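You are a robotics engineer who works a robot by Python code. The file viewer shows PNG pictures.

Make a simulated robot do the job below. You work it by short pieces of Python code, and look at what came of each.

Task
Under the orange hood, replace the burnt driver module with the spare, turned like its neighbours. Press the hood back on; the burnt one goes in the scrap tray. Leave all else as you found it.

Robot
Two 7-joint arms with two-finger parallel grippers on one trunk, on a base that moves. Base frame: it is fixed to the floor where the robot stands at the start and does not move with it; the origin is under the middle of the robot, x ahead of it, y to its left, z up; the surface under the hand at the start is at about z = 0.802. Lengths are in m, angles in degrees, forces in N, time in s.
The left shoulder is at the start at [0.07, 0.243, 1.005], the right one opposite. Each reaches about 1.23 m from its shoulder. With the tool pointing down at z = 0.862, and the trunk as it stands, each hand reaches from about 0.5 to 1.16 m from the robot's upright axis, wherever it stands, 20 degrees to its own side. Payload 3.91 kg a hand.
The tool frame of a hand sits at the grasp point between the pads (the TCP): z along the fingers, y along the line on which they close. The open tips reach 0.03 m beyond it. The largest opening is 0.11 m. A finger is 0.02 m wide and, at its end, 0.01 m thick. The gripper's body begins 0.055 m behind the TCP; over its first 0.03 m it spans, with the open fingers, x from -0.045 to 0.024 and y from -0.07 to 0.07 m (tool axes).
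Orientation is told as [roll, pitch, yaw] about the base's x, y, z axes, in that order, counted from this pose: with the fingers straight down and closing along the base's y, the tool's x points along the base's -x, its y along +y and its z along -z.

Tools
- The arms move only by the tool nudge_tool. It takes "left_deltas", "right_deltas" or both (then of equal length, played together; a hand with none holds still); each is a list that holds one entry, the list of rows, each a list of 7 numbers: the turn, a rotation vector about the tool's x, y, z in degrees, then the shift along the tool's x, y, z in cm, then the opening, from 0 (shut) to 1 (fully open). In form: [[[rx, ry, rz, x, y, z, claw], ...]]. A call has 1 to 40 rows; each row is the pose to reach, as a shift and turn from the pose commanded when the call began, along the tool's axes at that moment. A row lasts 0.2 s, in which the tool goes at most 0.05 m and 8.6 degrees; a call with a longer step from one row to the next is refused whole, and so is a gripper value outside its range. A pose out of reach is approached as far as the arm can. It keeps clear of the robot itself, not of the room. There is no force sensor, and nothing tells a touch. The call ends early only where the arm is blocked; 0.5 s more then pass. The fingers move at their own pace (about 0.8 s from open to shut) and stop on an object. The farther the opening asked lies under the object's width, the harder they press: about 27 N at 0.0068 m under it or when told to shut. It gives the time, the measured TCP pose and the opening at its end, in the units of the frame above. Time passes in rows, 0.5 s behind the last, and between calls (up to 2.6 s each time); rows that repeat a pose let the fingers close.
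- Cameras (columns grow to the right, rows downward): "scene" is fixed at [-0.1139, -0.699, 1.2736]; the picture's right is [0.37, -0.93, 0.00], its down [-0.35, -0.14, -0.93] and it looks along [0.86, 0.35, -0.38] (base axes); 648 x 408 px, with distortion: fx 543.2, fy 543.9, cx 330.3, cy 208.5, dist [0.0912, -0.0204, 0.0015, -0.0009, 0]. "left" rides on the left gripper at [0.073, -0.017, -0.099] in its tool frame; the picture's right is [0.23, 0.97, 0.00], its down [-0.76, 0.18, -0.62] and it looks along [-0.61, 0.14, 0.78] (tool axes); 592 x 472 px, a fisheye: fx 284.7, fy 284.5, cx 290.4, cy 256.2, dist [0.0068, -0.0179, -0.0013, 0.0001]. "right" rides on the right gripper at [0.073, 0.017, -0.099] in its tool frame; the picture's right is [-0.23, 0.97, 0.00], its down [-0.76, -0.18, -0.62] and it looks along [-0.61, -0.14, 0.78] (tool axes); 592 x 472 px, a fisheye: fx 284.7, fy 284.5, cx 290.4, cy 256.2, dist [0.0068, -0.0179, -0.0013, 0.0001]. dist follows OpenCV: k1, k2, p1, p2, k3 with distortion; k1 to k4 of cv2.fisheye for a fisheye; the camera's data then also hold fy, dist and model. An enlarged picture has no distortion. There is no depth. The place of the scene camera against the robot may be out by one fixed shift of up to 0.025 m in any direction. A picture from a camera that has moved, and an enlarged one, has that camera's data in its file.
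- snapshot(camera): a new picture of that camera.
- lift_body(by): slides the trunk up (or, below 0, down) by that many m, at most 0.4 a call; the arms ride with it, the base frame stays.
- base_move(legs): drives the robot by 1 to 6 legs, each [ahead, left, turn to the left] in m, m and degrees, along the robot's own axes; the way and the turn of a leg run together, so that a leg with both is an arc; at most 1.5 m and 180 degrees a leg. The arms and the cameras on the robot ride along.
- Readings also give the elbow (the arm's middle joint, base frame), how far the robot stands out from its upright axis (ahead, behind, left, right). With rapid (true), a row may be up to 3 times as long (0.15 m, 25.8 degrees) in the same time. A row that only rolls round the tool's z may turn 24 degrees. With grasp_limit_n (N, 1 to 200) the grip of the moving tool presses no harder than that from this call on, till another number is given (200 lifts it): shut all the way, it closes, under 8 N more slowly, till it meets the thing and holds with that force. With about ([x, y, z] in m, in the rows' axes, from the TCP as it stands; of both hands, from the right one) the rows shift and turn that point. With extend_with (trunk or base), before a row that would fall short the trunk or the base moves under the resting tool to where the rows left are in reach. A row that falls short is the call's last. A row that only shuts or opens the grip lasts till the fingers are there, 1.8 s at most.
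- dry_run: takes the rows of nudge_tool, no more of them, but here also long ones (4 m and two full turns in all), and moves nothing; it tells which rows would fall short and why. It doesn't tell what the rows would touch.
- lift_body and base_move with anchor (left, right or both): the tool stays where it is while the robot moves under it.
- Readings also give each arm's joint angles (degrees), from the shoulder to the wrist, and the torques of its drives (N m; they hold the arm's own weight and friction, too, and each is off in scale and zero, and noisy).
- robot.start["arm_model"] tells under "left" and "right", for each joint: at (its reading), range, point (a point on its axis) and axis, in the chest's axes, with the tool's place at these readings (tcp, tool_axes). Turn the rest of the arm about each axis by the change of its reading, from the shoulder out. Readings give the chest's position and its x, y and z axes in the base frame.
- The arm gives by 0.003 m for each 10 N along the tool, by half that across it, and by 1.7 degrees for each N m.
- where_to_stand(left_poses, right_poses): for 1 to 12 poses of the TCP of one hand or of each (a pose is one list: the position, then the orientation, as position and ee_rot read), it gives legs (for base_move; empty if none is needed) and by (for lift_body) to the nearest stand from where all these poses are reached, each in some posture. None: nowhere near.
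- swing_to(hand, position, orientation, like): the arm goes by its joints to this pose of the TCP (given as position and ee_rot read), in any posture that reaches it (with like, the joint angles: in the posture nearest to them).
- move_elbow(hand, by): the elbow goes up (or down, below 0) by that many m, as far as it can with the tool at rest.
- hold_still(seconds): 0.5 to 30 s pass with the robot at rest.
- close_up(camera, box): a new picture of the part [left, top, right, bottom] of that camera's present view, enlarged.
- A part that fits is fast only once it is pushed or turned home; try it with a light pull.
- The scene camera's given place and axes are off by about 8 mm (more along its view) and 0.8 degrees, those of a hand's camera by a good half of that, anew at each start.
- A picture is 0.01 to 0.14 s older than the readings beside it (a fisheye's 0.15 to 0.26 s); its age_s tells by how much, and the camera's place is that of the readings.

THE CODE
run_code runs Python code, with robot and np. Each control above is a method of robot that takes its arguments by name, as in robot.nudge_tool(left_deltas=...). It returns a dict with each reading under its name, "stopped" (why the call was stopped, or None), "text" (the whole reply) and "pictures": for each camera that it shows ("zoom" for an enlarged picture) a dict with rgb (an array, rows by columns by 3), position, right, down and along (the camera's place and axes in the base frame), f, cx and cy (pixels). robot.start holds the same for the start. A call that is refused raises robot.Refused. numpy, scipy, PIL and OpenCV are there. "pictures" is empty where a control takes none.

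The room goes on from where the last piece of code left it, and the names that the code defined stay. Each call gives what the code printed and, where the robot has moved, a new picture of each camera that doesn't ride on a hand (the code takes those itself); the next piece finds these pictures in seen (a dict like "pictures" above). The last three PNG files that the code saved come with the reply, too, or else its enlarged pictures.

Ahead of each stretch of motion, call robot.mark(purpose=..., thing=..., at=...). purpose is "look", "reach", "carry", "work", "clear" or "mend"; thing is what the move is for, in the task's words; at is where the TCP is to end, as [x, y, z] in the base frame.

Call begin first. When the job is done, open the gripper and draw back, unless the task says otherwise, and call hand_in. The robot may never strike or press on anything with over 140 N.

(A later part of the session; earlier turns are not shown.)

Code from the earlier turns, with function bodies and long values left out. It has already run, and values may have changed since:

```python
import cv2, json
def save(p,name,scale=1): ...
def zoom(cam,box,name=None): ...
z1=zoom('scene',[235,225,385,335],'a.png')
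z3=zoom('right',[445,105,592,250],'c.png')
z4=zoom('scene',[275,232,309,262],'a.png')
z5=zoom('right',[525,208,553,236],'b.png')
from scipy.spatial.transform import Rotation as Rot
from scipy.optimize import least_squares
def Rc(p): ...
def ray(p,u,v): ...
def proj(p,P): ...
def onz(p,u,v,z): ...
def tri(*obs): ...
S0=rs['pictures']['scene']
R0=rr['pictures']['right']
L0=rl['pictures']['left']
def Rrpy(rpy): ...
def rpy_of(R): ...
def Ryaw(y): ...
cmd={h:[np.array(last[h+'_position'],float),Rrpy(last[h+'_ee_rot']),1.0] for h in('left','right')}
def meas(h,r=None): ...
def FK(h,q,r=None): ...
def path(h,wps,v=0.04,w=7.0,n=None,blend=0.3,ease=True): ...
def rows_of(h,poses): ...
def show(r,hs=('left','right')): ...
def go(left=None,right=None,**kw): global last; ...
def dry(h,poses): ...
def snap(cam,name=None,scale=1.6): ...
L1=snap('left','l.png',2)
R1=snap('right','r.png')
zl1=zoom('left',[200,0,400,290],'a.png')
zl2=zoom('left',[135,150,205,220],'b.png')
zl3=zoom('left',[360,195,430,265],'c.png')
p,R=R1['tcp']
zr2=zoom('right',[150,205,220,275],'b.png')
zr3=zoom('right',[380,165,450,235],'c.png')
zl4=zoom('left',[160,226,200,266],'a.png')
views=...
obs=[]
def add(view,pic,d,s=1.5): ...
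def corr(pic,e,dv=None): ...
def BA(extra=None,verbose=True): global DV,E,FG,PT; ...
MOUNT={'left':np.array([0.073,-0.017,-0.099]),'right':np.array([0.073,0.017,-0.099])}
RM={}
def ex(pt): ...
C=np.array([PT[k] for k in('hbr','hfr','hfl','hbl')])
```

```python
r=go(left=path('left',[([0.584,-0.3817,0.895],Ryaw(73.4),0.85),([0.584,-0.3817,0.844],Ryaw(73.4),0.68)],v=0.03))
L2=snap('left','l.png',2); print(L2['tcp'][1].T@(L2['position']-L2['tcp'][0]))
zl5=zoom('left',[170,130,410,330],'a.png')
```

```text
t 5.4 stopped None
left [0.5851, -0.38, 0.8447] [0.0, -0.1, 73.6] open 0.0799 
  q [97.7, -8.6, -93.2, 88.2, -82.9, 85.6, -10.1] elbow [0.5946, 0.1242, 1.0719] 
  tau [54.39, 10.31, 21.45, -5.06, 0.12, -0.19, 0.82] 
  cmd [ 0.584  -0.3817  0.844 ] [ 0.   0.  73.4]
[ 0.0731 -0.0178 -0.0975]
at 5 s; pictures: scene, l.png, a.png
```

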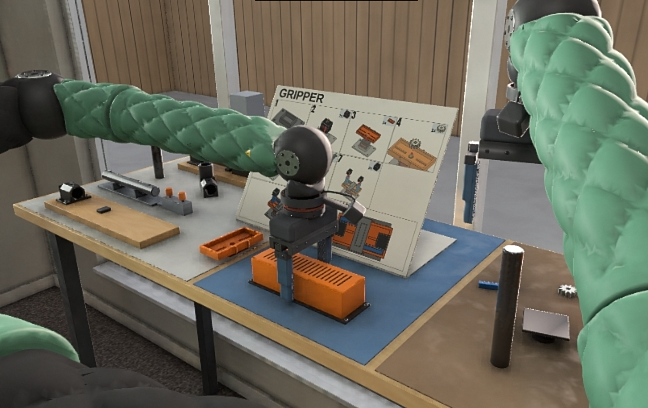

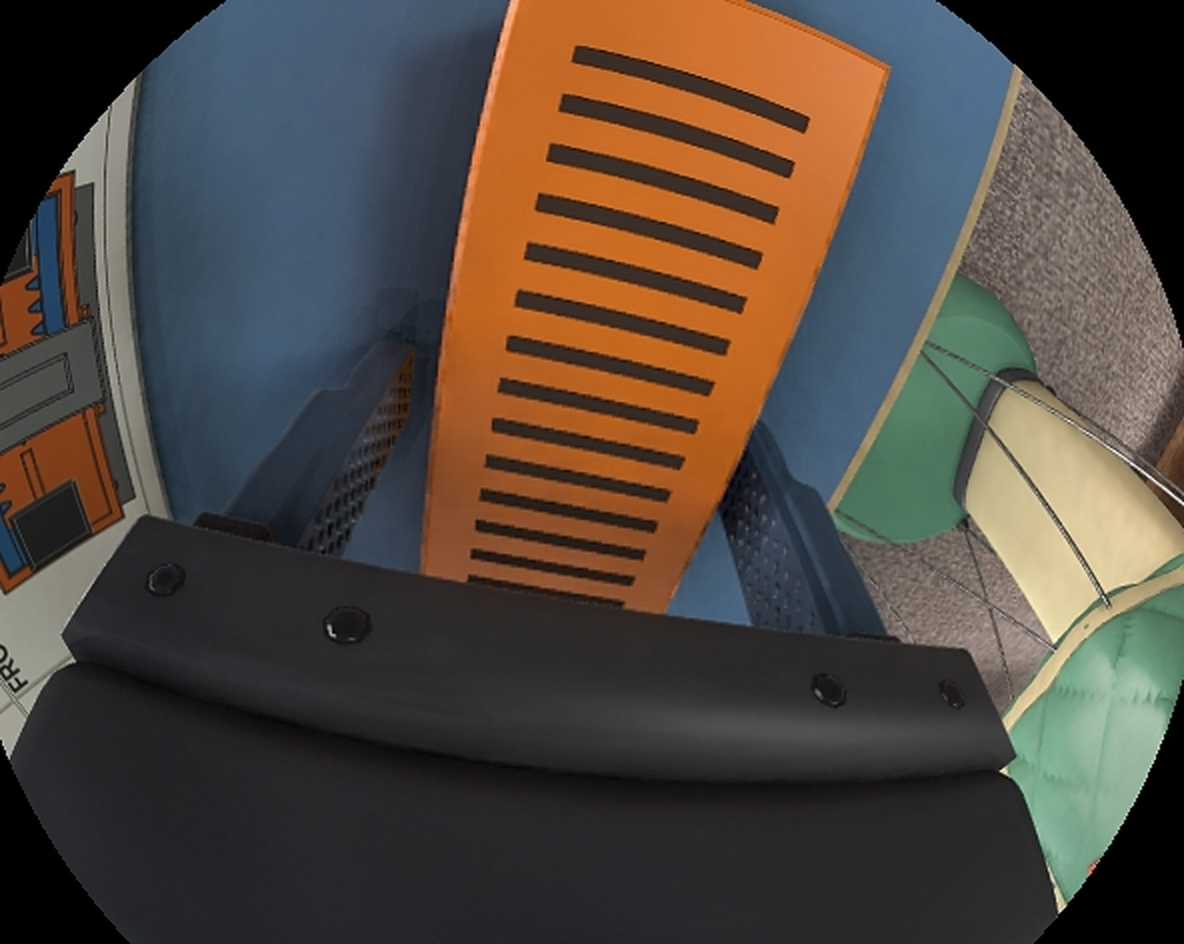

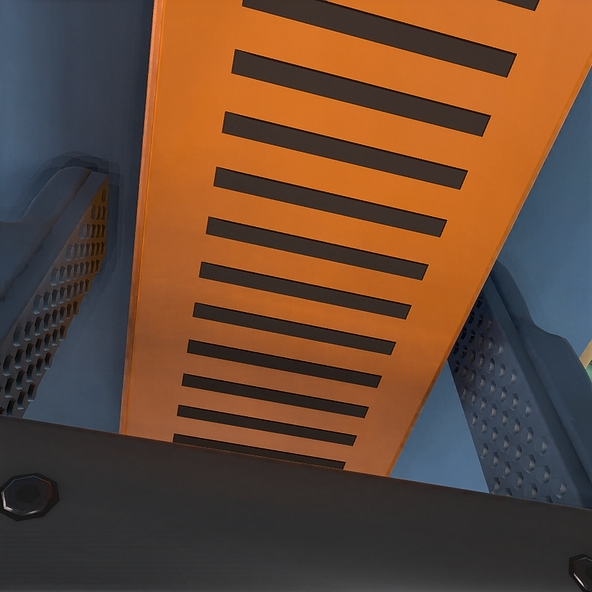

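```python
def toolcam(pic,c):
    q=dict(pic); q['position']=MOUNT[c]; q['right'],q['down'],q['along']=RM[c].T; return corr(q,E[c])
def tcp_of(pic,c):
    R=Rc(pic)@RM[c].T; return pic['position']-R@MOUNT[c],R
print(tcp_of(L2,'left')[0],rpy_of(tcp_of(L2,'left')[1]),tcp_of(L1,'left')[0],rpy_of(tcp_of(L1,'left')[1]))
q=toolcam(zl5,'left')
for z in(-0.004,-0.0055,-0.007):
    print(z,[onz(q,u,v,z)[:2] for u,v in[(152,5),(120,430),(591,50),(390,475)]])
    print('  slots',[ (onz(q,*a,z)[:2],onz(q,*b,z)[:2]) for a,b in[((234,61),(488,126)),((178,410),(355,440))]])
print(onz(q,109,175,0.03))
```

```text
[ 0.5862 -0.3805  0.8431] [-0.2534 -0.049  73.6248] [ 0.5883 -0.3783  0.9311] [-0.138  -0.     71.9638]
-0.004 [array([ 0.0493, -0.0283]), array([-0.0296, -0.0282]), array([0.0576, 0.0297]), array([-0.03  ,  0.0309])]
  slots [(array([ 0.0452, -0.0169]), array([0.0451, 0.0204])), (array([-0.0212, -0.0171]), array([-0.0212,  0.0201]))]
-0.0055 [array([ 0.0496, -0.0281]), array([-0.028, -0.028]), array([0.0577, 0.029 ]), array([-0.0284,  0.0301])]
  slots [(array([ 0.0456, -0.0168]), array([0.0455, 0.0199])), (array([-0.0197, -0.0171]), array([-0.0198,  0.0196]))]
-0.007 [array([ 0.0499, -0.0278]), array([-0.0264, -0.0277]), array([0.0579, 0.0283]), array([-0.0269,  0.0294])]
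  slots [(array([ 0.0459, -0.0168]), array([0.0458, 0.0193])), (array([-0.0183, -0.017 ]), array([-0.0184,  0.019 ]))]
[ 0.0098 -0.0401  0.03  ]
at 5 s; pictures: none, as the robot has not moved
```

```python
p,R,o=cmd['left']; p2=p+R@[0,0.001,0]
r=go(left=[(p2,R,0.55),(p2,R,0.4),(p2,R,0.4),(p2,R,0.4),(p2,R,0.4)])
HOOD_CMD=(p2.copy(),R.copy()); HOOD_MEAS=meas('left'); HOOD_R=r
L3=snap('left'); print(tcp_of(L3,'left')[0],rpy_of(tcp_of(L3,'left')[1]))
zl6=zoom('left',[170,130,410,330],'a.png')
zs_h0=zoom('scene',[235,225,385,335],'b.png')
zs_hA=zoom('scene',[325,280,380,330]); zs_hB=zoom('scene',[240,250,295,300])
```

```text
t 6.8 stopped None
left [0.5844, -0.3803, 0.8443] [0.1, -0.1, 73.6] open 0.058 
  q [97.7, -8.6, -93.2, 88.2, -82.8, 85.7, -10.0] elbow [0.5946, 0.1242, 1.0719] 
  tau [52.29, 7.67, 19.27, -4.3, 0.12, -0.79, 1.01] 
  cmd [ 0.583  -0.3814  0.844 ] [ 0.   0.  73.4]
[ 0.5852 -0.3808  0.844 ] [-0.1053 -0.0942 73.52  ]
at 7 s; pictures: scene, a.png, b.png
```

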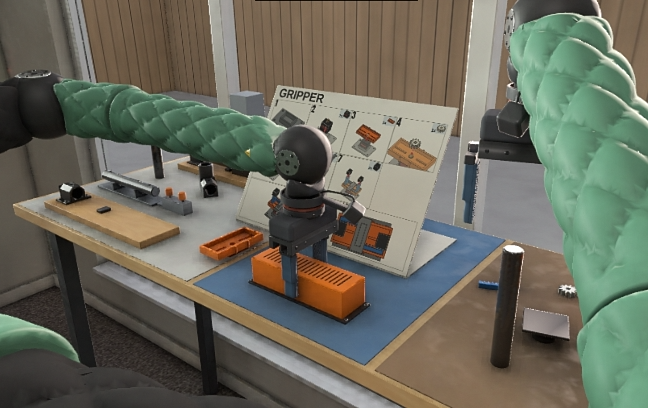

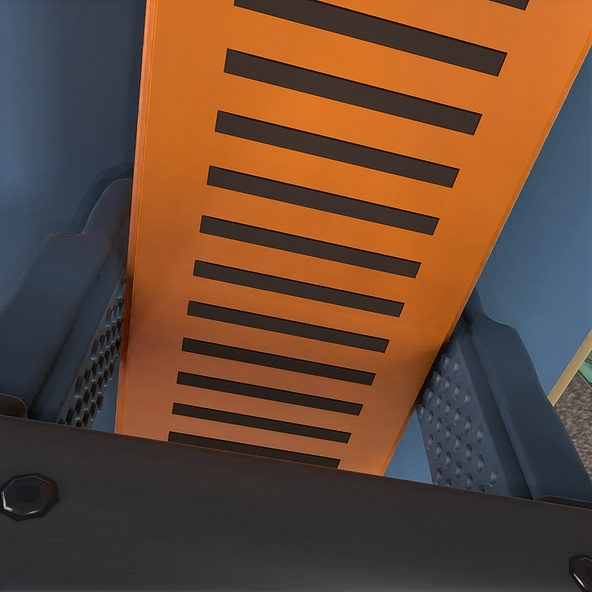

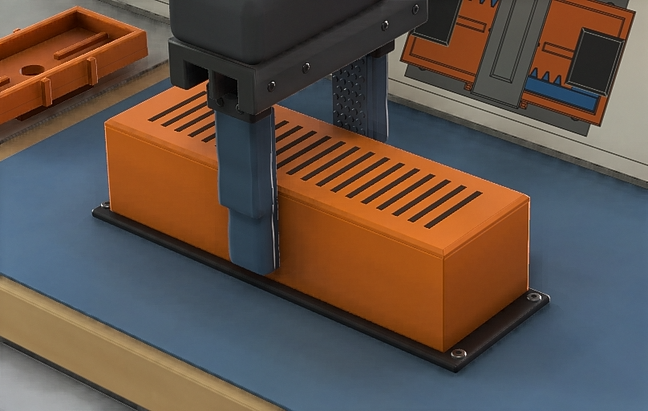

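```python
p,R=HOOD_CMD
robot.mark(purpose='work',thing='orange hood',at=list(p+[0,0,0.07]))
r=go(left=[(p+[0,0,dz],R,0.4) for dz in(0.002,0.005,0.008,0.012,0.017,0.024,0.034,0.047,0.06,0.07)])
zl7=zoom('left',[170,130,410,330],'a.png')
zs1=zoom('scene',[235,225,385,335],'b.png')
```

```text
t 9.2 stopped None
left [0.5834, -0.3798, 0.9153] [0.1, -0.2, 73.6] open 0.0579 
  q [101.4, -8.4, -89.2, 87.3, -79.2, 89.4, -10.7] elbow [0.5895, 0.1269, 1.1065] 
  tau [53.24, 12.8, 20.65, -6.05, 0.08, -0.17, 1.08] 
  cmd [ 0.583  -0.3814  0.914 ] [ 0.   0.  73.4]
at 9 s; pictures: scene, a.png, b.png
```

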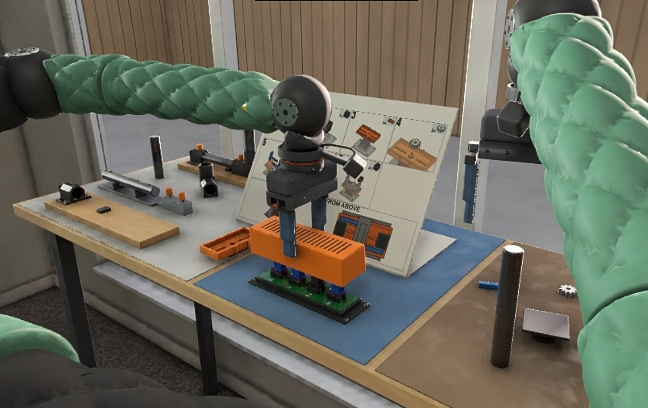

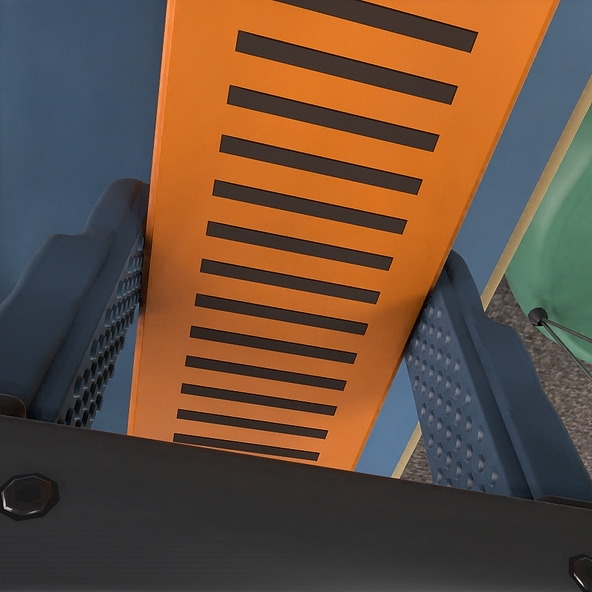

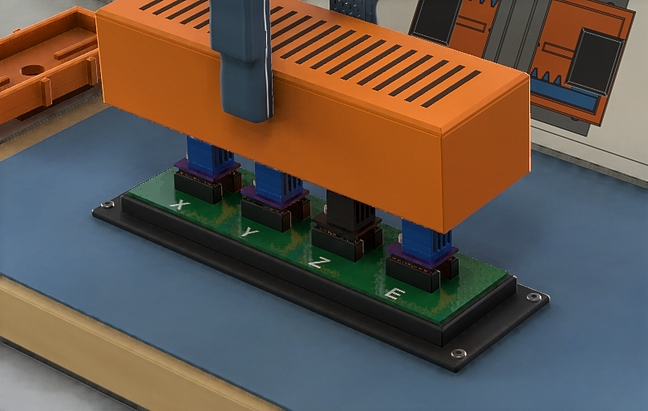

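```python
p,R=HOOD_CMD
robot.mark(purpose='carry',thing='orange hood',at=[0.6,-0.04,0.97])
r=go(left=path('left',[(p+[0.003,0.04,0.105],R,0.4),([0.60,-0.04,0.97],R,0.4)],v=0.035))
zl8=zoom('left',[170,130,410,330],'c.png')
zs2=zoom('scene',[255,252,363,322],'a.png')
zr4=zoom('right',[455,115,565,205],'b.png')
```

```text
t 12.2 stopped None
left [0.5992, -0.0383, 0.9707] [0.1, -0.2, 73.5] open 0.0579 
  q [102.8, 27.8, -85.4, 116.5, -75.5, 94.3, -16.8] elbow [0.5533, 0.4621, 1.1198] 
  tau [52.87, 4.86, 20.14, -6.37, -0.05, -0.18, 1.08] 
  cmd [ 0.6  -0.04  0.97] [ 0.   0.  73.4]
at 12 s; pictures: scene, c.png, a.png, b.png
```

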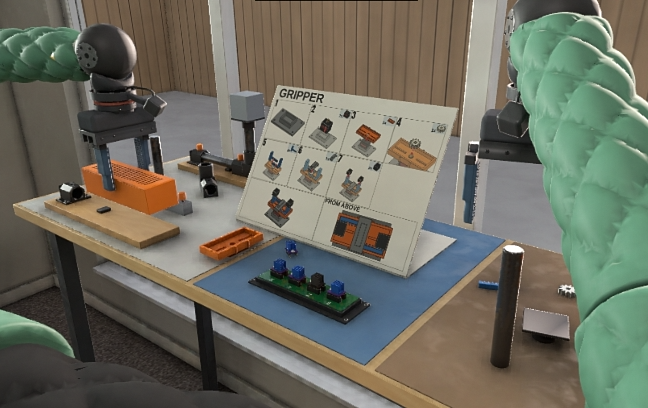

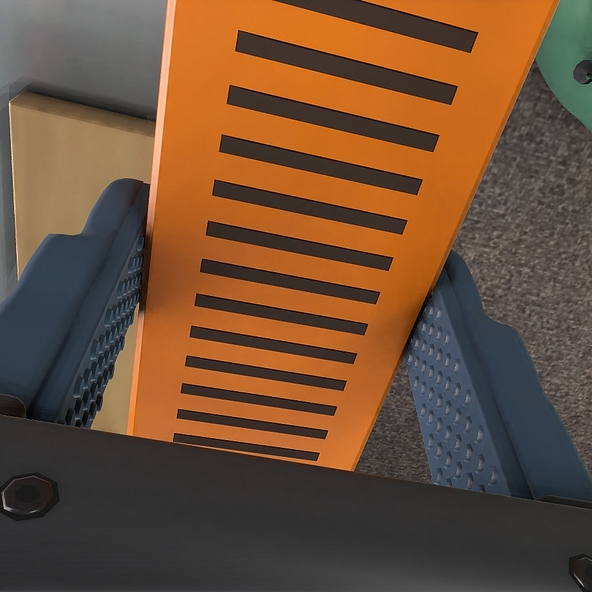

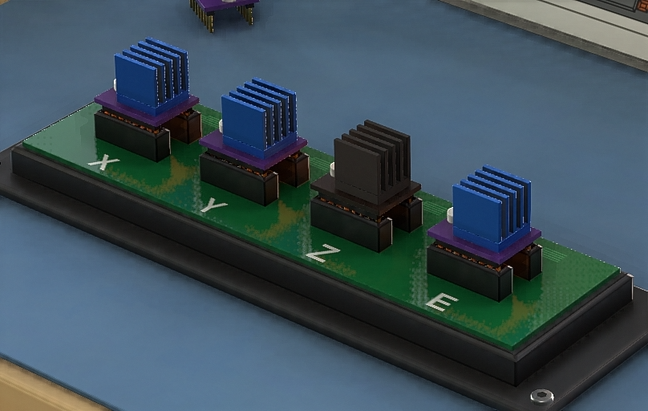

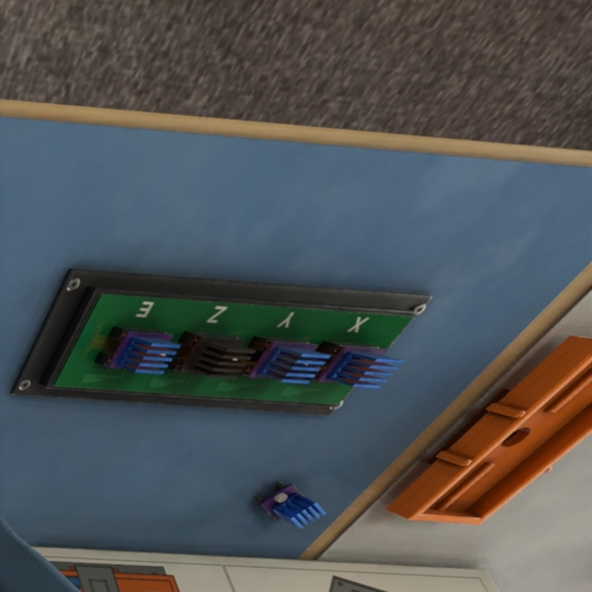

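```python
zs3=zoom('scene',[298,268,352,304],'a.png')
zr5=zoom('right',[478,140,522,184],'b.png')
zs4=zoom('scene',[275,234,309,260],'c.png')
```

```text
at 12 s; pictures: a.png, b.png, c.png
```

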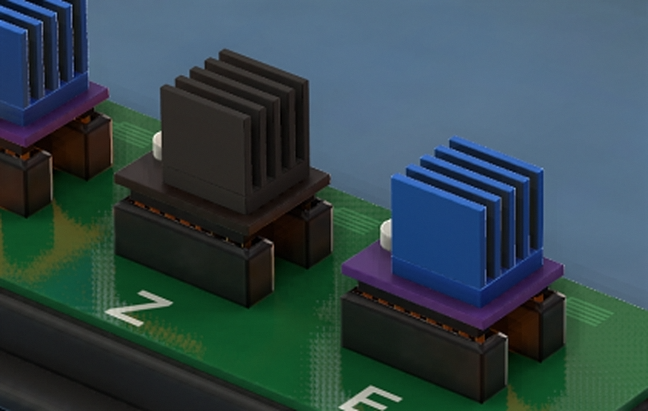

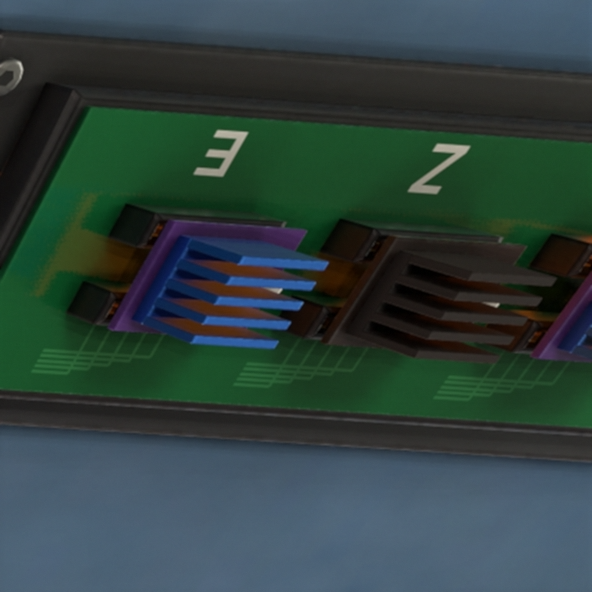

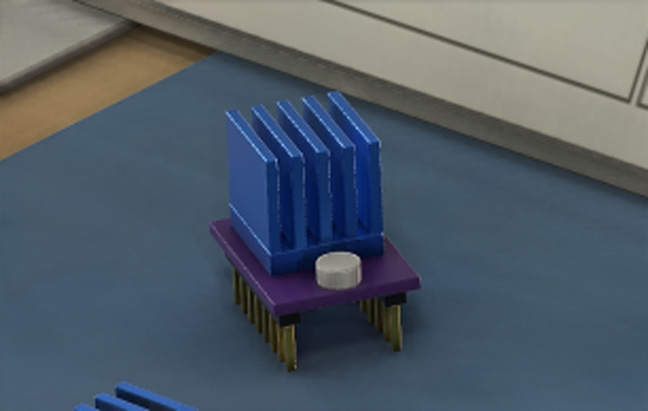

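```python
add('S',zs3,{'E5n':(395,175),'E5f':(484,206),'E1n':(454,138),'E1f':(540,167),'Ep5n':(342,267),'Ep5f':(481,319),'Ep1f':(564,264),
 'Z5n':(165,85),'Z5f':(247,116),'Z1n':(224,50),'Z1f':(307,80),'Zp5n':(115,174),'Zp5f':(245,225),'Zp1f':(330,174)},2)
add('R0',zr5,{'E5n':(328,266),'E5f':(238,259),'E1n':(278,344),'E1f':(194,340),'Ep5n':(306,230),'Ep5f':(175,221),'Ep1f':(118,329),
 'Z5n':(555,282),'Z5f':(472,275),'Z1n':(500,358),'Z1f':(420,353),'Zp5n':(526,246),'Zp5f':(395,238),'Zp1f':(335,342)},2.5)
add('S',zs4,{'p1n':(274,305),'p5n':(421,277),'p1f':(209,224),'pin1':(291,371),'pin5':(398,350)},2)
add('L1',zl4,{'p1n':(413,269),'p5n':(276,188),'pin1':(408,225),'pin5':(309,165)},2)
add('R0',z5,{'p1n':(273,225),'p5n':(144,303),'pin1':(205,214),'pin5':(115,273)},2.5)
add('S',zs2,{'sfr':(542,395)},1)
add('R0',zr4,{'sfr':(73,285),'sbr':(25,385),'sfl':(420,309)},1); add('S',z1,{'sfl':(106,205)},1.5)
obs=[o for o in obs if o[2]!='p1f']
BA(ex)
def cen(pre): 
    C=np.array([PT[pre+k] for k in('1n','5n','5f','1f')]); d=(C[0]+C[1]-C[2]-C[3])/2; w=(C[0]+C[3]-C[1]-C[2])/2
    print(pre,C.mean(0),'len',np.linalg.norm(d).round(4),'w',np.linalg.norm(w).round(4),'dir',np.degrees(np.arctan2(d[1],d[0])).round(2),(np.degrees(np.arctan2(w[1],w[0]))+90).round(2)); return C.mean(0)
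cZ=cen('Z');cE=cen('E');cS=cen('f')
```

```text
scene [ 3.6043 15.5276  3.6109] [0.2886 0.0565 0.5165]
left [2.1662 3.3108 7.6332] [ 0.041   0.086  -0.0862]
right [-4.3481 -0.8492 -3.4639] [0.2436 0.248  0.1515]
fg [0.0097 0.0555 0.03  ] cost 21.942794861589334
L0 [0. 0. 0.] [-0. -0. -0.]
R0 [-0.0056  0.1249  0.331 ] [0.0238 0.0052 0.0106]
L1 [ 0.0065 -0.1161 -0.2979] [-0.0142  0.0015 -0.0019]
E1f [ 0.5708 -0.4501  0.8423]
E1n [ 0.5745 -0.4362  0.8421]
E5f [ 0.5584 -0.4469  0.8422]
E5n [ 0.5627 -0.4324  0.8419]
Ep1f [ 0.5722 -0.4529  0.8275]
Ep5f [ 0.5556 -0.4474  0.8268]
Ep5n [ 0.5623 -0.4248  0.8264]
Z1f [ 0.5817 -0.4119  0.8425]
Z1n [ 0.586  -0.3978  0.8422]
Z5f [ 0.57   -0.408   0.8421]
Z5n [ 0.5743 -0.3939  0.8419]
Zp1f [ 0.5833 -0.4144  0.8276]
Zp5f [ 0.5677 -0.4085  0.8264]
Zp5n [ 0.574  -0.3862  0.8266]
f1f [ 0.7057 -0.2855  0.8254]
f1n [ 0.6946 -0.2963  0.8258]
f5f [ 0.7146 -0.2947  0.8254]
f5n [ 0.7034 -0.3056  0.826 ]
hbl [ 0.6382 -0.2996  0.849 ]
hbr [ 0.585 -0.479  0.849]
hfl [ 0.5827 -0.2836  0.849 ]
hfr [ 0.5288 -0.4626  0.8489]
p1n [ 0.6878 -0.2994  0.8107]
p5n [ 0.7    -0.3125  0.8108]
pin1 [ 0.6913 -0.2993  0.8006]
pin5 [ 0.7005 -0.3089  0.8006]
post [ 0.5157 -0.6855  0.966 ]
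pot [ 0.6959 -0.304   0.8134]
sbr [ 0.5817 -0.4826  0.8053]
sfl [ 0.5881 -0.2778  0.8043]
sfr [ 0.5317 -0.4679  0.8052]
Z [ 0.578  -0.4029  0.8422] len 0.0148 w 0.0123 dir 73.03 71.65
E [ 0.5666 -0.4414  0.8421] len 0.0148 w 0.0126 dir 74.26 73.67
f [ 0.7046 -0.2955  0.8256] len 0.0156 w 0.0128 dir -135.73 223.39
at 12 s; pictures: none, as the robot has not moved
```

```python
YZ=-106.6
ps=path('right',[([0.56,-0.55,1.026],Ryaw(-50),0.65),([0.578,-0.42,0.97],Ryaw(-98),0.35),([0.578,-0.403,0.91],Ryaw(YZ),0.3)])
r=dry('right',ps)
if 'every row' in r['text']:
    robot.mark(purpose='reach',thing='burnt driver module',at=[0.578,-0.403,0.8585])
    r=go(right=ps)
    R2=snap('right','r.png',2); print(tcp_of(R2,'right')[0],rpy_of(tcp_of(R2,'right')[1]))
    zr6=zoom('right',[230,170,350,290],'a.png')
```

```text
every row is in reach
t 16.9 stopped None
right [0.5762, -0.4027, 0.9124] [-0.1, -0.2, -106.4] open 0.0331 
  q [-45.8, 106.2, 53.6, 127.0, 102.5, -88.5, 155.8] elbow [0.2129, -0.7531, 1.1167] 
  tau [24.7, 22.14, 17.37, -4.63, 0.16, 0.0, 0.01] 
  cmd [ 0.578 -0.403  0.91 ] [   0.     0.  -106.6]
[ 0.5758 -0.4007  0.9134] [  -0.118    -0.3197 -106.6558]
at 17 s; pictures: scene, r.png, a.png
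```

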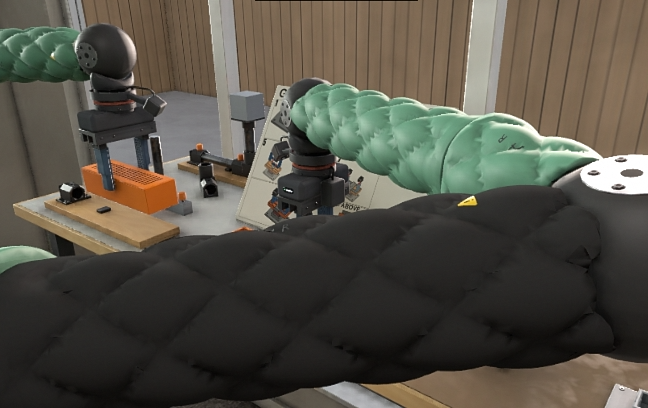

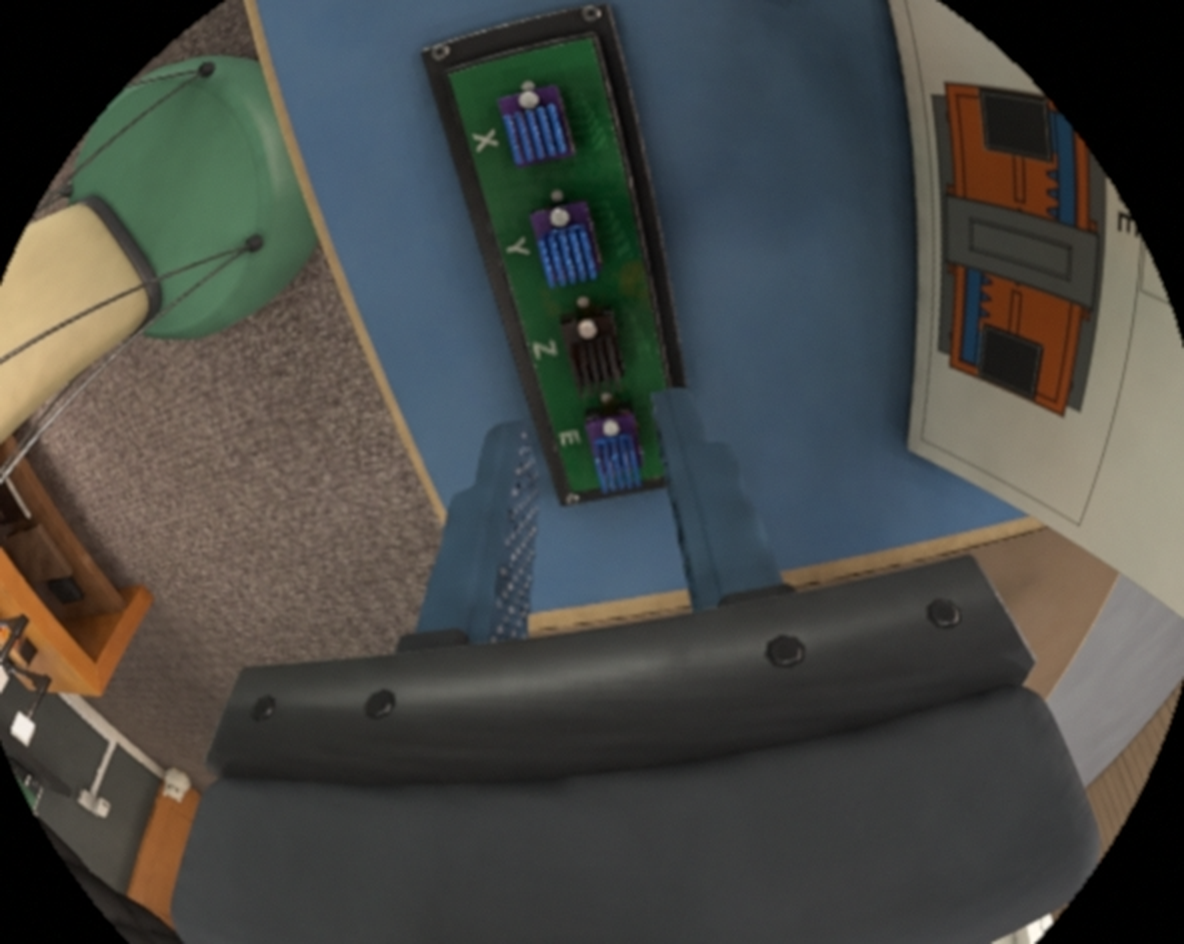

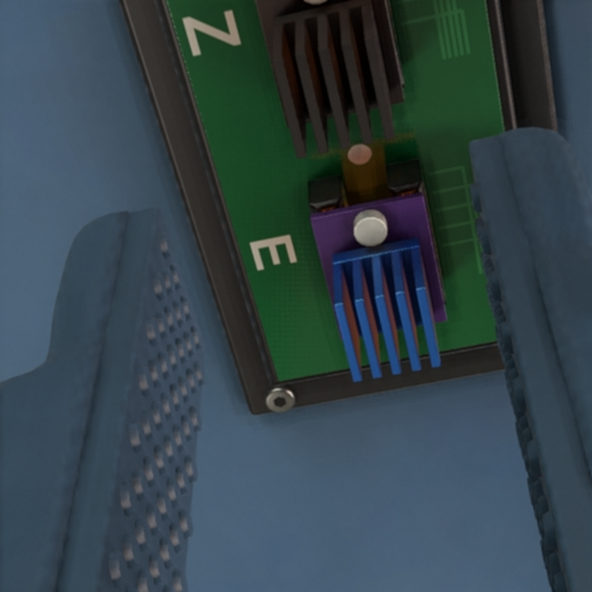

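```python
zr7=zoom('right',[262,142,328,208],'a.png')
zr8=zoom('right',[205,0,325,150],'b.png')
zr9=zoom('right',[250,180,345,260],'c.png')
print(zr7['position'],zr8['position'],R2['position'],zr7['f'],zr8['f'],zr9['f'])
```

```text
[ 0.6134 -0.3352  1.012 ] [ 0.6134 -0.3352  1.012 ] [ 0.6134 -0.3352  1.012 ] 2208.4 617.6 1713.7
at 17 s; pictures: a.png, b.png, c.png
```

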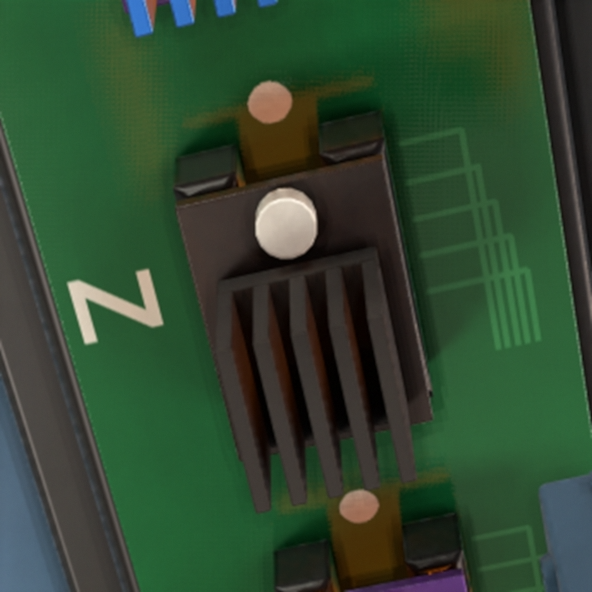

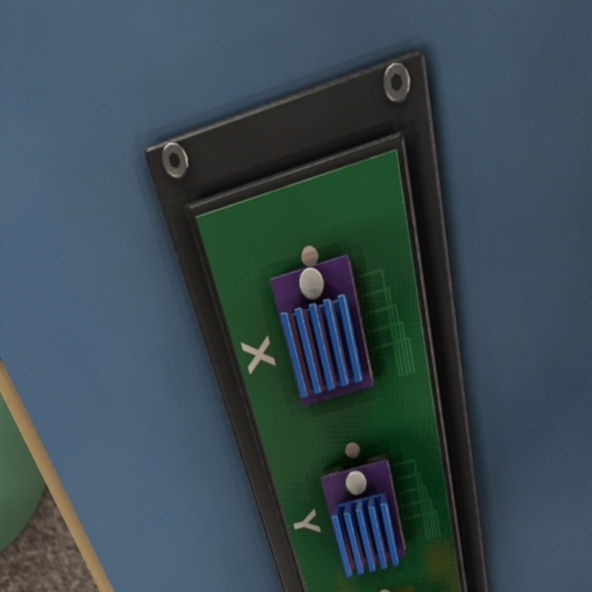

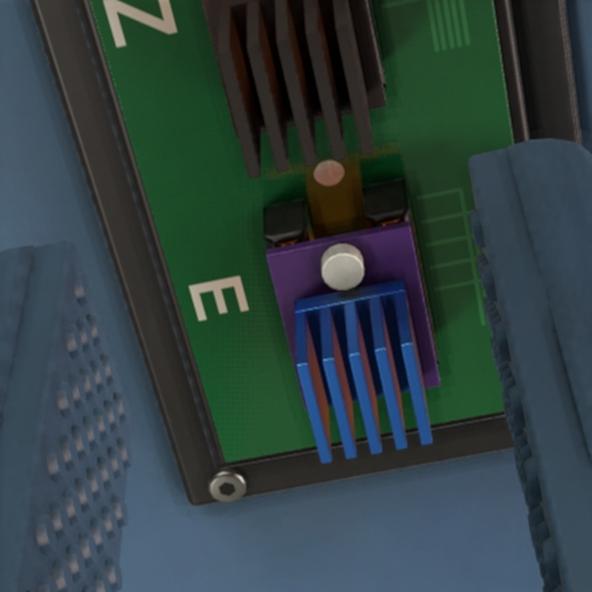

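```python
views['R2']=('right',R2['tcp'])
add('R2',zr7,{'Z5n':(223,348),'Z5f':(263,511),'Z1n':(376,317),'Z1f':(408,481),'Zp5n':(177,208),'Zp1n':(385,155),'Zp1f':(431,420)},2.5)
add('R2',zr9,{'E5n':(303,364),'E5f':(326,461),'E1n':(408,344),'E1f':(426,443),'Ep5n':(267,253),'Ep1f':(439,385),'sfr':(228,487)},2)
add('R2',zr8,{'sfl':(175,160),'sbl':(397,82)},1); add('R0',zr4,{'sbl':(336,405)},2)
add('R2',zr9,{'F+-0.0331':(73,242),'F++0.0331':(470,157)},3)
def ex(pt):
    z=[pt[k][2] for k in('hfr','hfl','hbr','hbl')]; s=[pt[k][2] for k in('sfr','sbr','sfl','sbl')]
    return np.r_[(np.array(z)-np.mean(z))/0.0003,(np.array(s)-np.mean(s))/0.0003,(pt['Zp1n'][2]-pt['Zp5n'][2])/0.0001]
BA(ex)
cZ=cen('Z');cE=cen('E');cS=cen('f')
def tcp_view(v,pic):
    p,R=tcp_of(pic,views[v][0]); d=DV[v]; Rn=Rot.from_rotvec(d[3:]).as_matrix()@R
    return pic['position']+d[:3]-Rn@MOUNT[views[v][0]],Rn
p,R=tcp_view('R2',R2); print(p,rpy_of(R),'Z in tool',R.T@(cZ-p),'E',R.T@(cE-p), 'pcb',R.T@(PT['Zp5n']-p))
d=PT['sfl']-PT['sfr']; print(np.degrees(np.arctan2(d[1],d[0]))); d=PT['sbl']-PT['sbr']; print(np.degrees(np.arctan2(d[1],d[0])))
```

```text
scene [ 2.0757 16.0617  3.0495] [0.3329 0.1239 0.5114]
left [1.9191 3.3542 7.1392] [ 0.0265  0.1754 -0.0598]
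right [-4.4603 -0.534  -4.02  ] [0.3481 0.2762 0.1354]
fg [0.0097 0.0557 0.03  ] cost 27.191884327622347
L0 [0. 0. 0.] [ 0. -0. -0.]
R0 [-0.1159  0.11    0.3245] [ 0.0263 -0.0036 -0.0099]
L1 [-0.3934  0.202  -0.3603] [-0.0015  0.0234  0.0048]
R2 [ 0.5325 -0.3108  0.064 ] [ 0.0083 -0.0169  0.0407]
  big R0 Zp1f [-1.8598  0.2415]
E1f [ 0.5699 -0.4499  0.8427]
E1n [ 0.5741 -0.4359  0.8423]
E5f [ 0.5578 -0.4464  0.8424]
E5n [ 0.562  -0.4321  0.8424]
Ep1f [ 0.5717 -0.4525  0.8277]
Ep5f [ 0.555  -0.4471  0.8272]
Ep5n [ 0.5615 -0.4246  0.8269]
Z1f [ 0.5813 -0.4114  0.8426]
Z1n [ 0.5856 -0.3973  0.8424]
Z5f [ 0.5692 -0.4078  0.8425]
Z5n [ 0.5736 -0.3936  0.8423]
Zp1f [ 0.5831 -0.4139  0.8277]
Zp1n [ 0.5906 -0.391   0.8272]
Zp5f [ 0.567  -0.4082  0.8268]
Zp5n [ 0.573  -0.3862  0.8272]
f1f [ 0.7048 -0.2856  0.826 ]
f1n [ 0.6938 -0.2964  0.8264]
f5f [ 0.7136 -0.2948  0.826 ]
f5n [ 0.7025 -0.3057  0.8266]
hbl [ 0.6376 -0.2994  0.8494]
hbr [ 0.5845 -0.4789  0.8494]
hfl [ 0.5821 -0.2833  0.8493]
hfr [ 0.5282 -0.4624  0.8493]
p1n [ 0.6869 -0.2995  0.8113]
p5n [ 0.6991 -0.3125  0.8115]
pin1 [ 0.6904 -0.2994  0.8012]
pin5 [ 0.6995 -0.309   0.8013]
post [ 0.5155 -0.6854  0.966 ]
pot [ 0.695  -0.3041  0.814 ]
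sbl [ 0.6376 -0.2935  0.8056]
sbr [ 0.581  -0.4824  0.8056]
sfl [ 0.5871 -0.2785  0.8055]
sfr [ 0.5309 -0.4677  0.8056]
Z [ 0.5774 -0.4025  0.8425] len 0.0148 w 0.0126 dir 73.01 72.97
E [ 0.5659 -0.4411  0.8424] len 0.0148 w 0.0126 dir 73.39 73.61
f [ 0.7037 -0.2956  0.8263] len 0.0155 w 0.0128 dir -135.72 223.31
[ 0.5764 -0.4011  0.9135] [  -0.1042   -0.3069 -106.6152] Z in tool [-0.0008  0.0015  0.071 ] E [-0.041   0.0015  0.0713] pcb [ 0.0138 -0.0074  0.0862]
73.44990382388046
73.33166112502666
at 17 s; pictures: none, as the robot has not moved
```

```python
r=go(right=path('right',[([0.579,-0.4044,0.856],Ryaw(YZ),0.22)],v=0.02))
R3=snap('right'); print(tcp_of(R3,'right')[0],rpy_of(tcp_of(R3,'right')[1]))
BOX=[250,165,340,255]
zr10=zoom('right',BOX,'a.png'); zr11=zoom('right',[180,0,330,150],'b.png')
```

```text
t 18.1 stopped None
right [0.5765, -0.4045, 0.8588] [-0.4, -0.1, -106.6] open 0.0251 
  q [-48.5, 106.1, 50.0, 127.7, 98.4, -83.9, 156.0] elbow [0.2211, -0.7543, 1.1032] 
  tau [25.89, 20.44, 17.83, -3.36, 0.15, -0.07, -0.01] 
  cmd [ 0.579  -0.4044  0.856 ] [   0.     0.  -106.6]
[ 0.5761 -0.4037  0.86  ] [  -0.3655   -0.2833 -106.6192]
at 18 s; pictures: scene, a.png, b.png
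```

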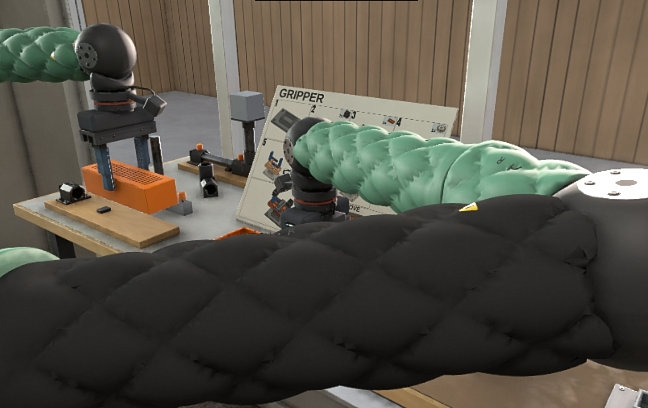

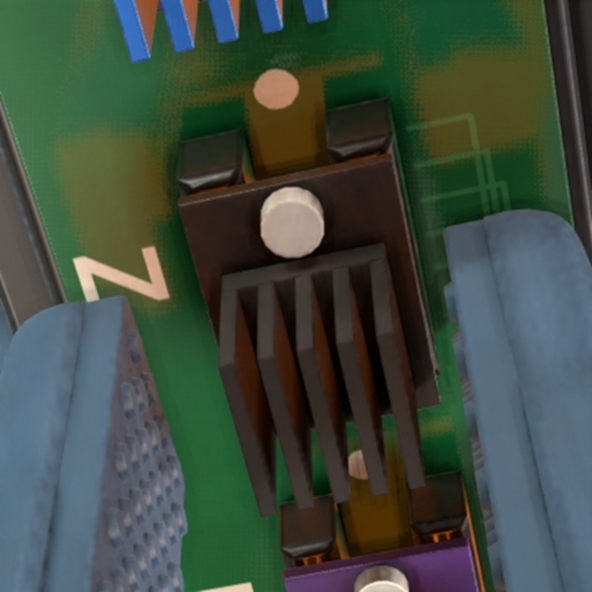

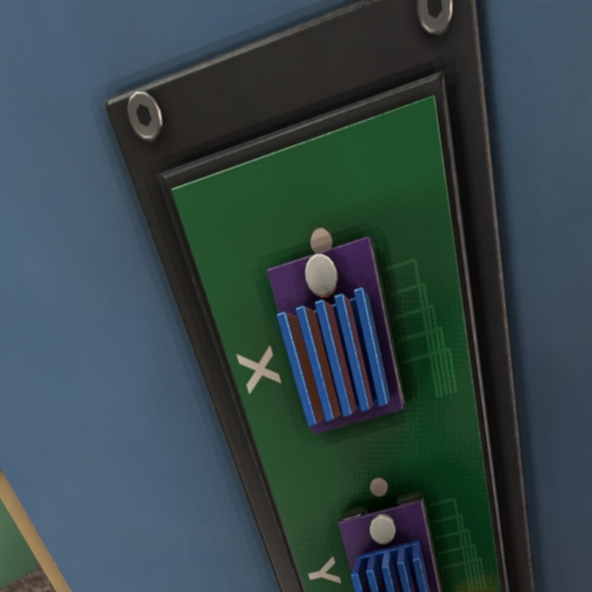

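```python
views['R3']=('right',R3['tcp'])
add('R3',zr10,{'Z5n':(227,365),'Z5f':(267,514),'Z1n':(385,334),'Z1f':(416,487),'Zp5n':(181,203),'Zp1n':(391,153),'Zp1f':(439,402),'Zdot':(276,89),'Zpot':(293,226),'F+-0.0243':(126,296),'F++0.0243':(445,229)},2.5)
add('R2',zr7,{'Zdot':(270,102),'Zpot':(287,228),'Edot':(359,506)},2)
add('R3',zr11,{'sfl':(144,116),'sbl':(435,6),'Xdot':(321,239),'Ydot':(378,487),'gfl':(172,189),'gbl':(434,97)},1.5)
add('R2',zr8,{'Xdot':(309,255),'Ydot':(352,450),'gfl':(196,217),'gbl':(396,151)},1)
add('R2',zr9,{'Edot':(329,173)},2)
add('S',zs2,{'gfl':(24,145)},1.5)
BA(ex)
cZ=cen('Z');cE=cen('E');cS=cen('f')
p,R=tcp_view('R3',R3); print(p,rpy_of(R),'Z in tool',R.T@(cZ-p),[R.T@(PT[k]-p) for k in('Zp5n','Zp1n','Zp1f','Zp5f')])
print(robot.snapshot(camera='right').keys())
```

```text
scene [ 2.4253 15.401   2.1693] [0.3041 0.1209 0.5199]
left [1.9597 3.5943 6.2343] [ 0.0619  0.1654 -0.0518]
right [-4.3333 -0.6926 -5.1358] [0.2439 0.2148 0.1243]
fg [0.0098 0.0561 0.03  ] cost 38.52283141884797
L0 [-0.  0.  0.] [ 0. -0.  0.]
R0 [-0.106  -0.1129  0.2159] [ 0.0044 -0.0024 -0.0155]
L1 [-0.3839  0.2436 -0.517 ] [-0.0045  0.0246  0.0005]
R2 [ 0.2447 -1.187  -1.0997] [-0.0306 -0.0064  0.0438]
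R3 [0.2429 0.9488 2.1057] [ 0.0364 -0.0074 -0.0045]
  big R0 Zp1f [-1.9705  0.3325]
E1f [ 0.5698 -0.4502  0.8429]
E1n [ 0.5741 -0.4362  0.8426]
E5f [ 0.5577 -0.4468  0.8426]
E5n [ 0.5619 -0.4325  0.8426]
Edot [ 0.5748 -0.4157  0.8344]
Ep1f [ 0.5716 -0.4529  0.8279]
Ep5f [ 0.5549 -0.4475  0.8274]
Ep5n [ 0.5614 -0.4249  0.8271]
Xdot [ 0.6055 -0.3089  0.8153]
Ydot [ 0.594  -0.3474  0.8176]
Z1f [ 0.5812 -0.4117  0.8429]
Z1n [ 0.5855 -0.3977  0.8426]
Z5f [ 0.5691 -0.4081  0.8428]
Z5n [ 0.5735 -0.394   0.8426]
Zdot [ 0.5824 -0.3861  0.8157]
Zp1f [ 0.5831 -0.4143  0.8279]
Zp1n [ 0.5904 -0.3913  0.8274]
Zp5f [ 0.567  -0.4085  0.827 ]
Zp5n [ 0.573  -0.3865  0.8274]
Zpot [ 0.5805 -0.3923  0.8288]
f1f [ 0.7051 -0.2856  0.826 ]
f1n [ 0.6941 -0.2964  0.8264]
f5f [ 0.714  -0.2949  0.826 ]
f5n [ 0.7028 -0.3058  0.8267]
gbl [ 0.6313 -0.3044  0.815 ]
gfl [ 0.5862 -0.2906  0.8137]
hbl [ 0.6376 -0.2997  0.8497]
hbr [ 0.5844 -0.4794  0.8497]
hfl [ 0.5821 -0.2836  0.8496]
hfr [ 0.528  -0.4628  0.8496]
p1n [ 0.6872 -0.2996  0.8113]
p5n [ 0.6994 -0.3126  0.8115]
pin1 [ 0.6907 -0.2995  0.8012]
pin5 [ 0.6998 -0.3091  0.8013]
post [ 0.5151 -0.6857  0.9665]
pot [ 0.6953 -0.3042  0.814 ]
sbl [ 0.6373 -0.2943  0.8058]
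sbr [ 0.581  -0.4828  0.8059]
sfl [ 0.587  -0.2792  0.8058]
sfr [ 0.5307 -0.4681  0.8059]
Z [ 0.5773 -0.4029  0.8427] len 0.0148 w 0.0126 dir 72.96 73.11
E [ 0.5659 -0.4414  0.8427] len 0.0148 w 0.0126 dir 73.38 73.61
f [ 0.704  -0.2957  0.8263] len 0.0155 w 0.0128 dir -135.75 223.33
[ 0.5763 -0.4027  0.862 ] [  -0.3688   -0.2463 -106.6237] Z in tool [0.0002 0.0011 0.0193] [array([ 0.0147, -0.0076,  0.0346]), array([0.0151, 0.0104, 0.0345]), array([-0.009 ,  0.0101,  0.0341]), array([-0.0082, -0.0071,  0.0351])]
dict_keys(['stopped', 'text', 'taken', 'pictures'])
at 18 s; pictures: none, as the robot has not moved
```

```python
zr10b=zoom('right',BOX,'a.png'); zr11b=zoom('right',[180,0,330,150])
print(zr10b['position'],zr10['position'],zr10b['age_s'])
def shift(a,b,box):
    A=cv2.cvtColor(a['rgb'],cv2.COLOR_RGB2GRAY).astype(np.float32);B=cv2.cvtColor(b['rgb'],cv2.COLOR_RGB2GRAY).astype(np.float32)
    x0,y0,x1,y1=box; m=cv2.matchTemplate(B,A[y0:y1,x0:x1],cv2.TM_CCOEFF_NORMED); _,mx,_,(x,y)=cv2.minMaxLoc(m)
    f=lambda l,c,r:0.5*(l-r)/(l-2*c+r)
    try: return np.array([x+f(m[y,x-1],m[y,x],m[y,x+1])-x0,y+f(m[y-1,x],m[y,x],m[y+1,x])-y0,mx])
    except IndexError: return np.array([x-x0,y-y0,mx])
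print(shift(zr10,zr10b,(240,170,340,270)),shift(zr10,zr10b,(430,200,530,300)),shift(zr11,zr11b,(100,80,190,170)))
```

```text
[ 0.614  -0.3383  0.9585] [ 0.614  -0.3383  0.9585] 0.203
[-0.0004 -0.0027  0.9998] [0.0067 0.0103 0.9989] [-0.0009  0.0035  0.9992]
at 18 s; pictures: a.png
```

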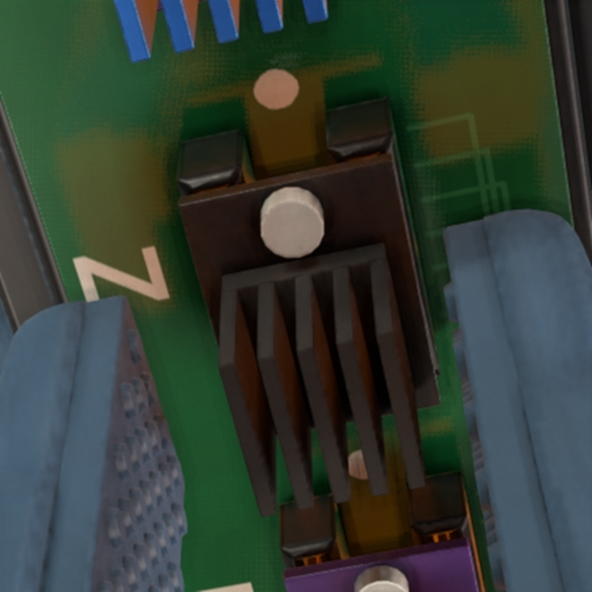

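```python
last=robot.hold_still(seconds=0.5); show(last,['right'])
R4=snap('right'); print(tcp_of(R4,'right')[0],rpy_of(tcp_of(R4,'right')[1]))
zr12=zoom('right',BOX,'a.png'); zr13=zoom('right',[180,0,330,150],'b.png')
print(shift(zr10,zr12,(240,170,340,270)),shift(zr10,zr12,(430,200,530,300)),shift(zr10,zr12,(60,280,160,360)),shift(zr11,zr13,(100,80,190,170)))
```

```text
t 18.6 stopped None
right [0.5765, -0.4045, 0.859] [-0.4, -0.2, -106.4] open 0.0251 
  q [-48.5, 106.1, 50.0, 127.7, 98.4, -83.9, 156.0] elbow [0.2152, -0.7561, 1.1033] 
  tau [25.31, 20.94, 17.65, -3.66, 0.21, -0.08, -0.01] 
  cmd [ 0.579  -0.4044  0.856 ] [   0.     0.  -106.6]
[ 0.5761 -0.4037  0.8602] [  -0.3317   -0.2712 -106.6155]
[-2.     16.4762  0.9923] [0.2166 0.1517 0.9629] [-5.0218 13.2189  0.7781] [-6.6874 -4.7984  0.9762]
at 19 s; pictures: scene, a.png, b.png
```

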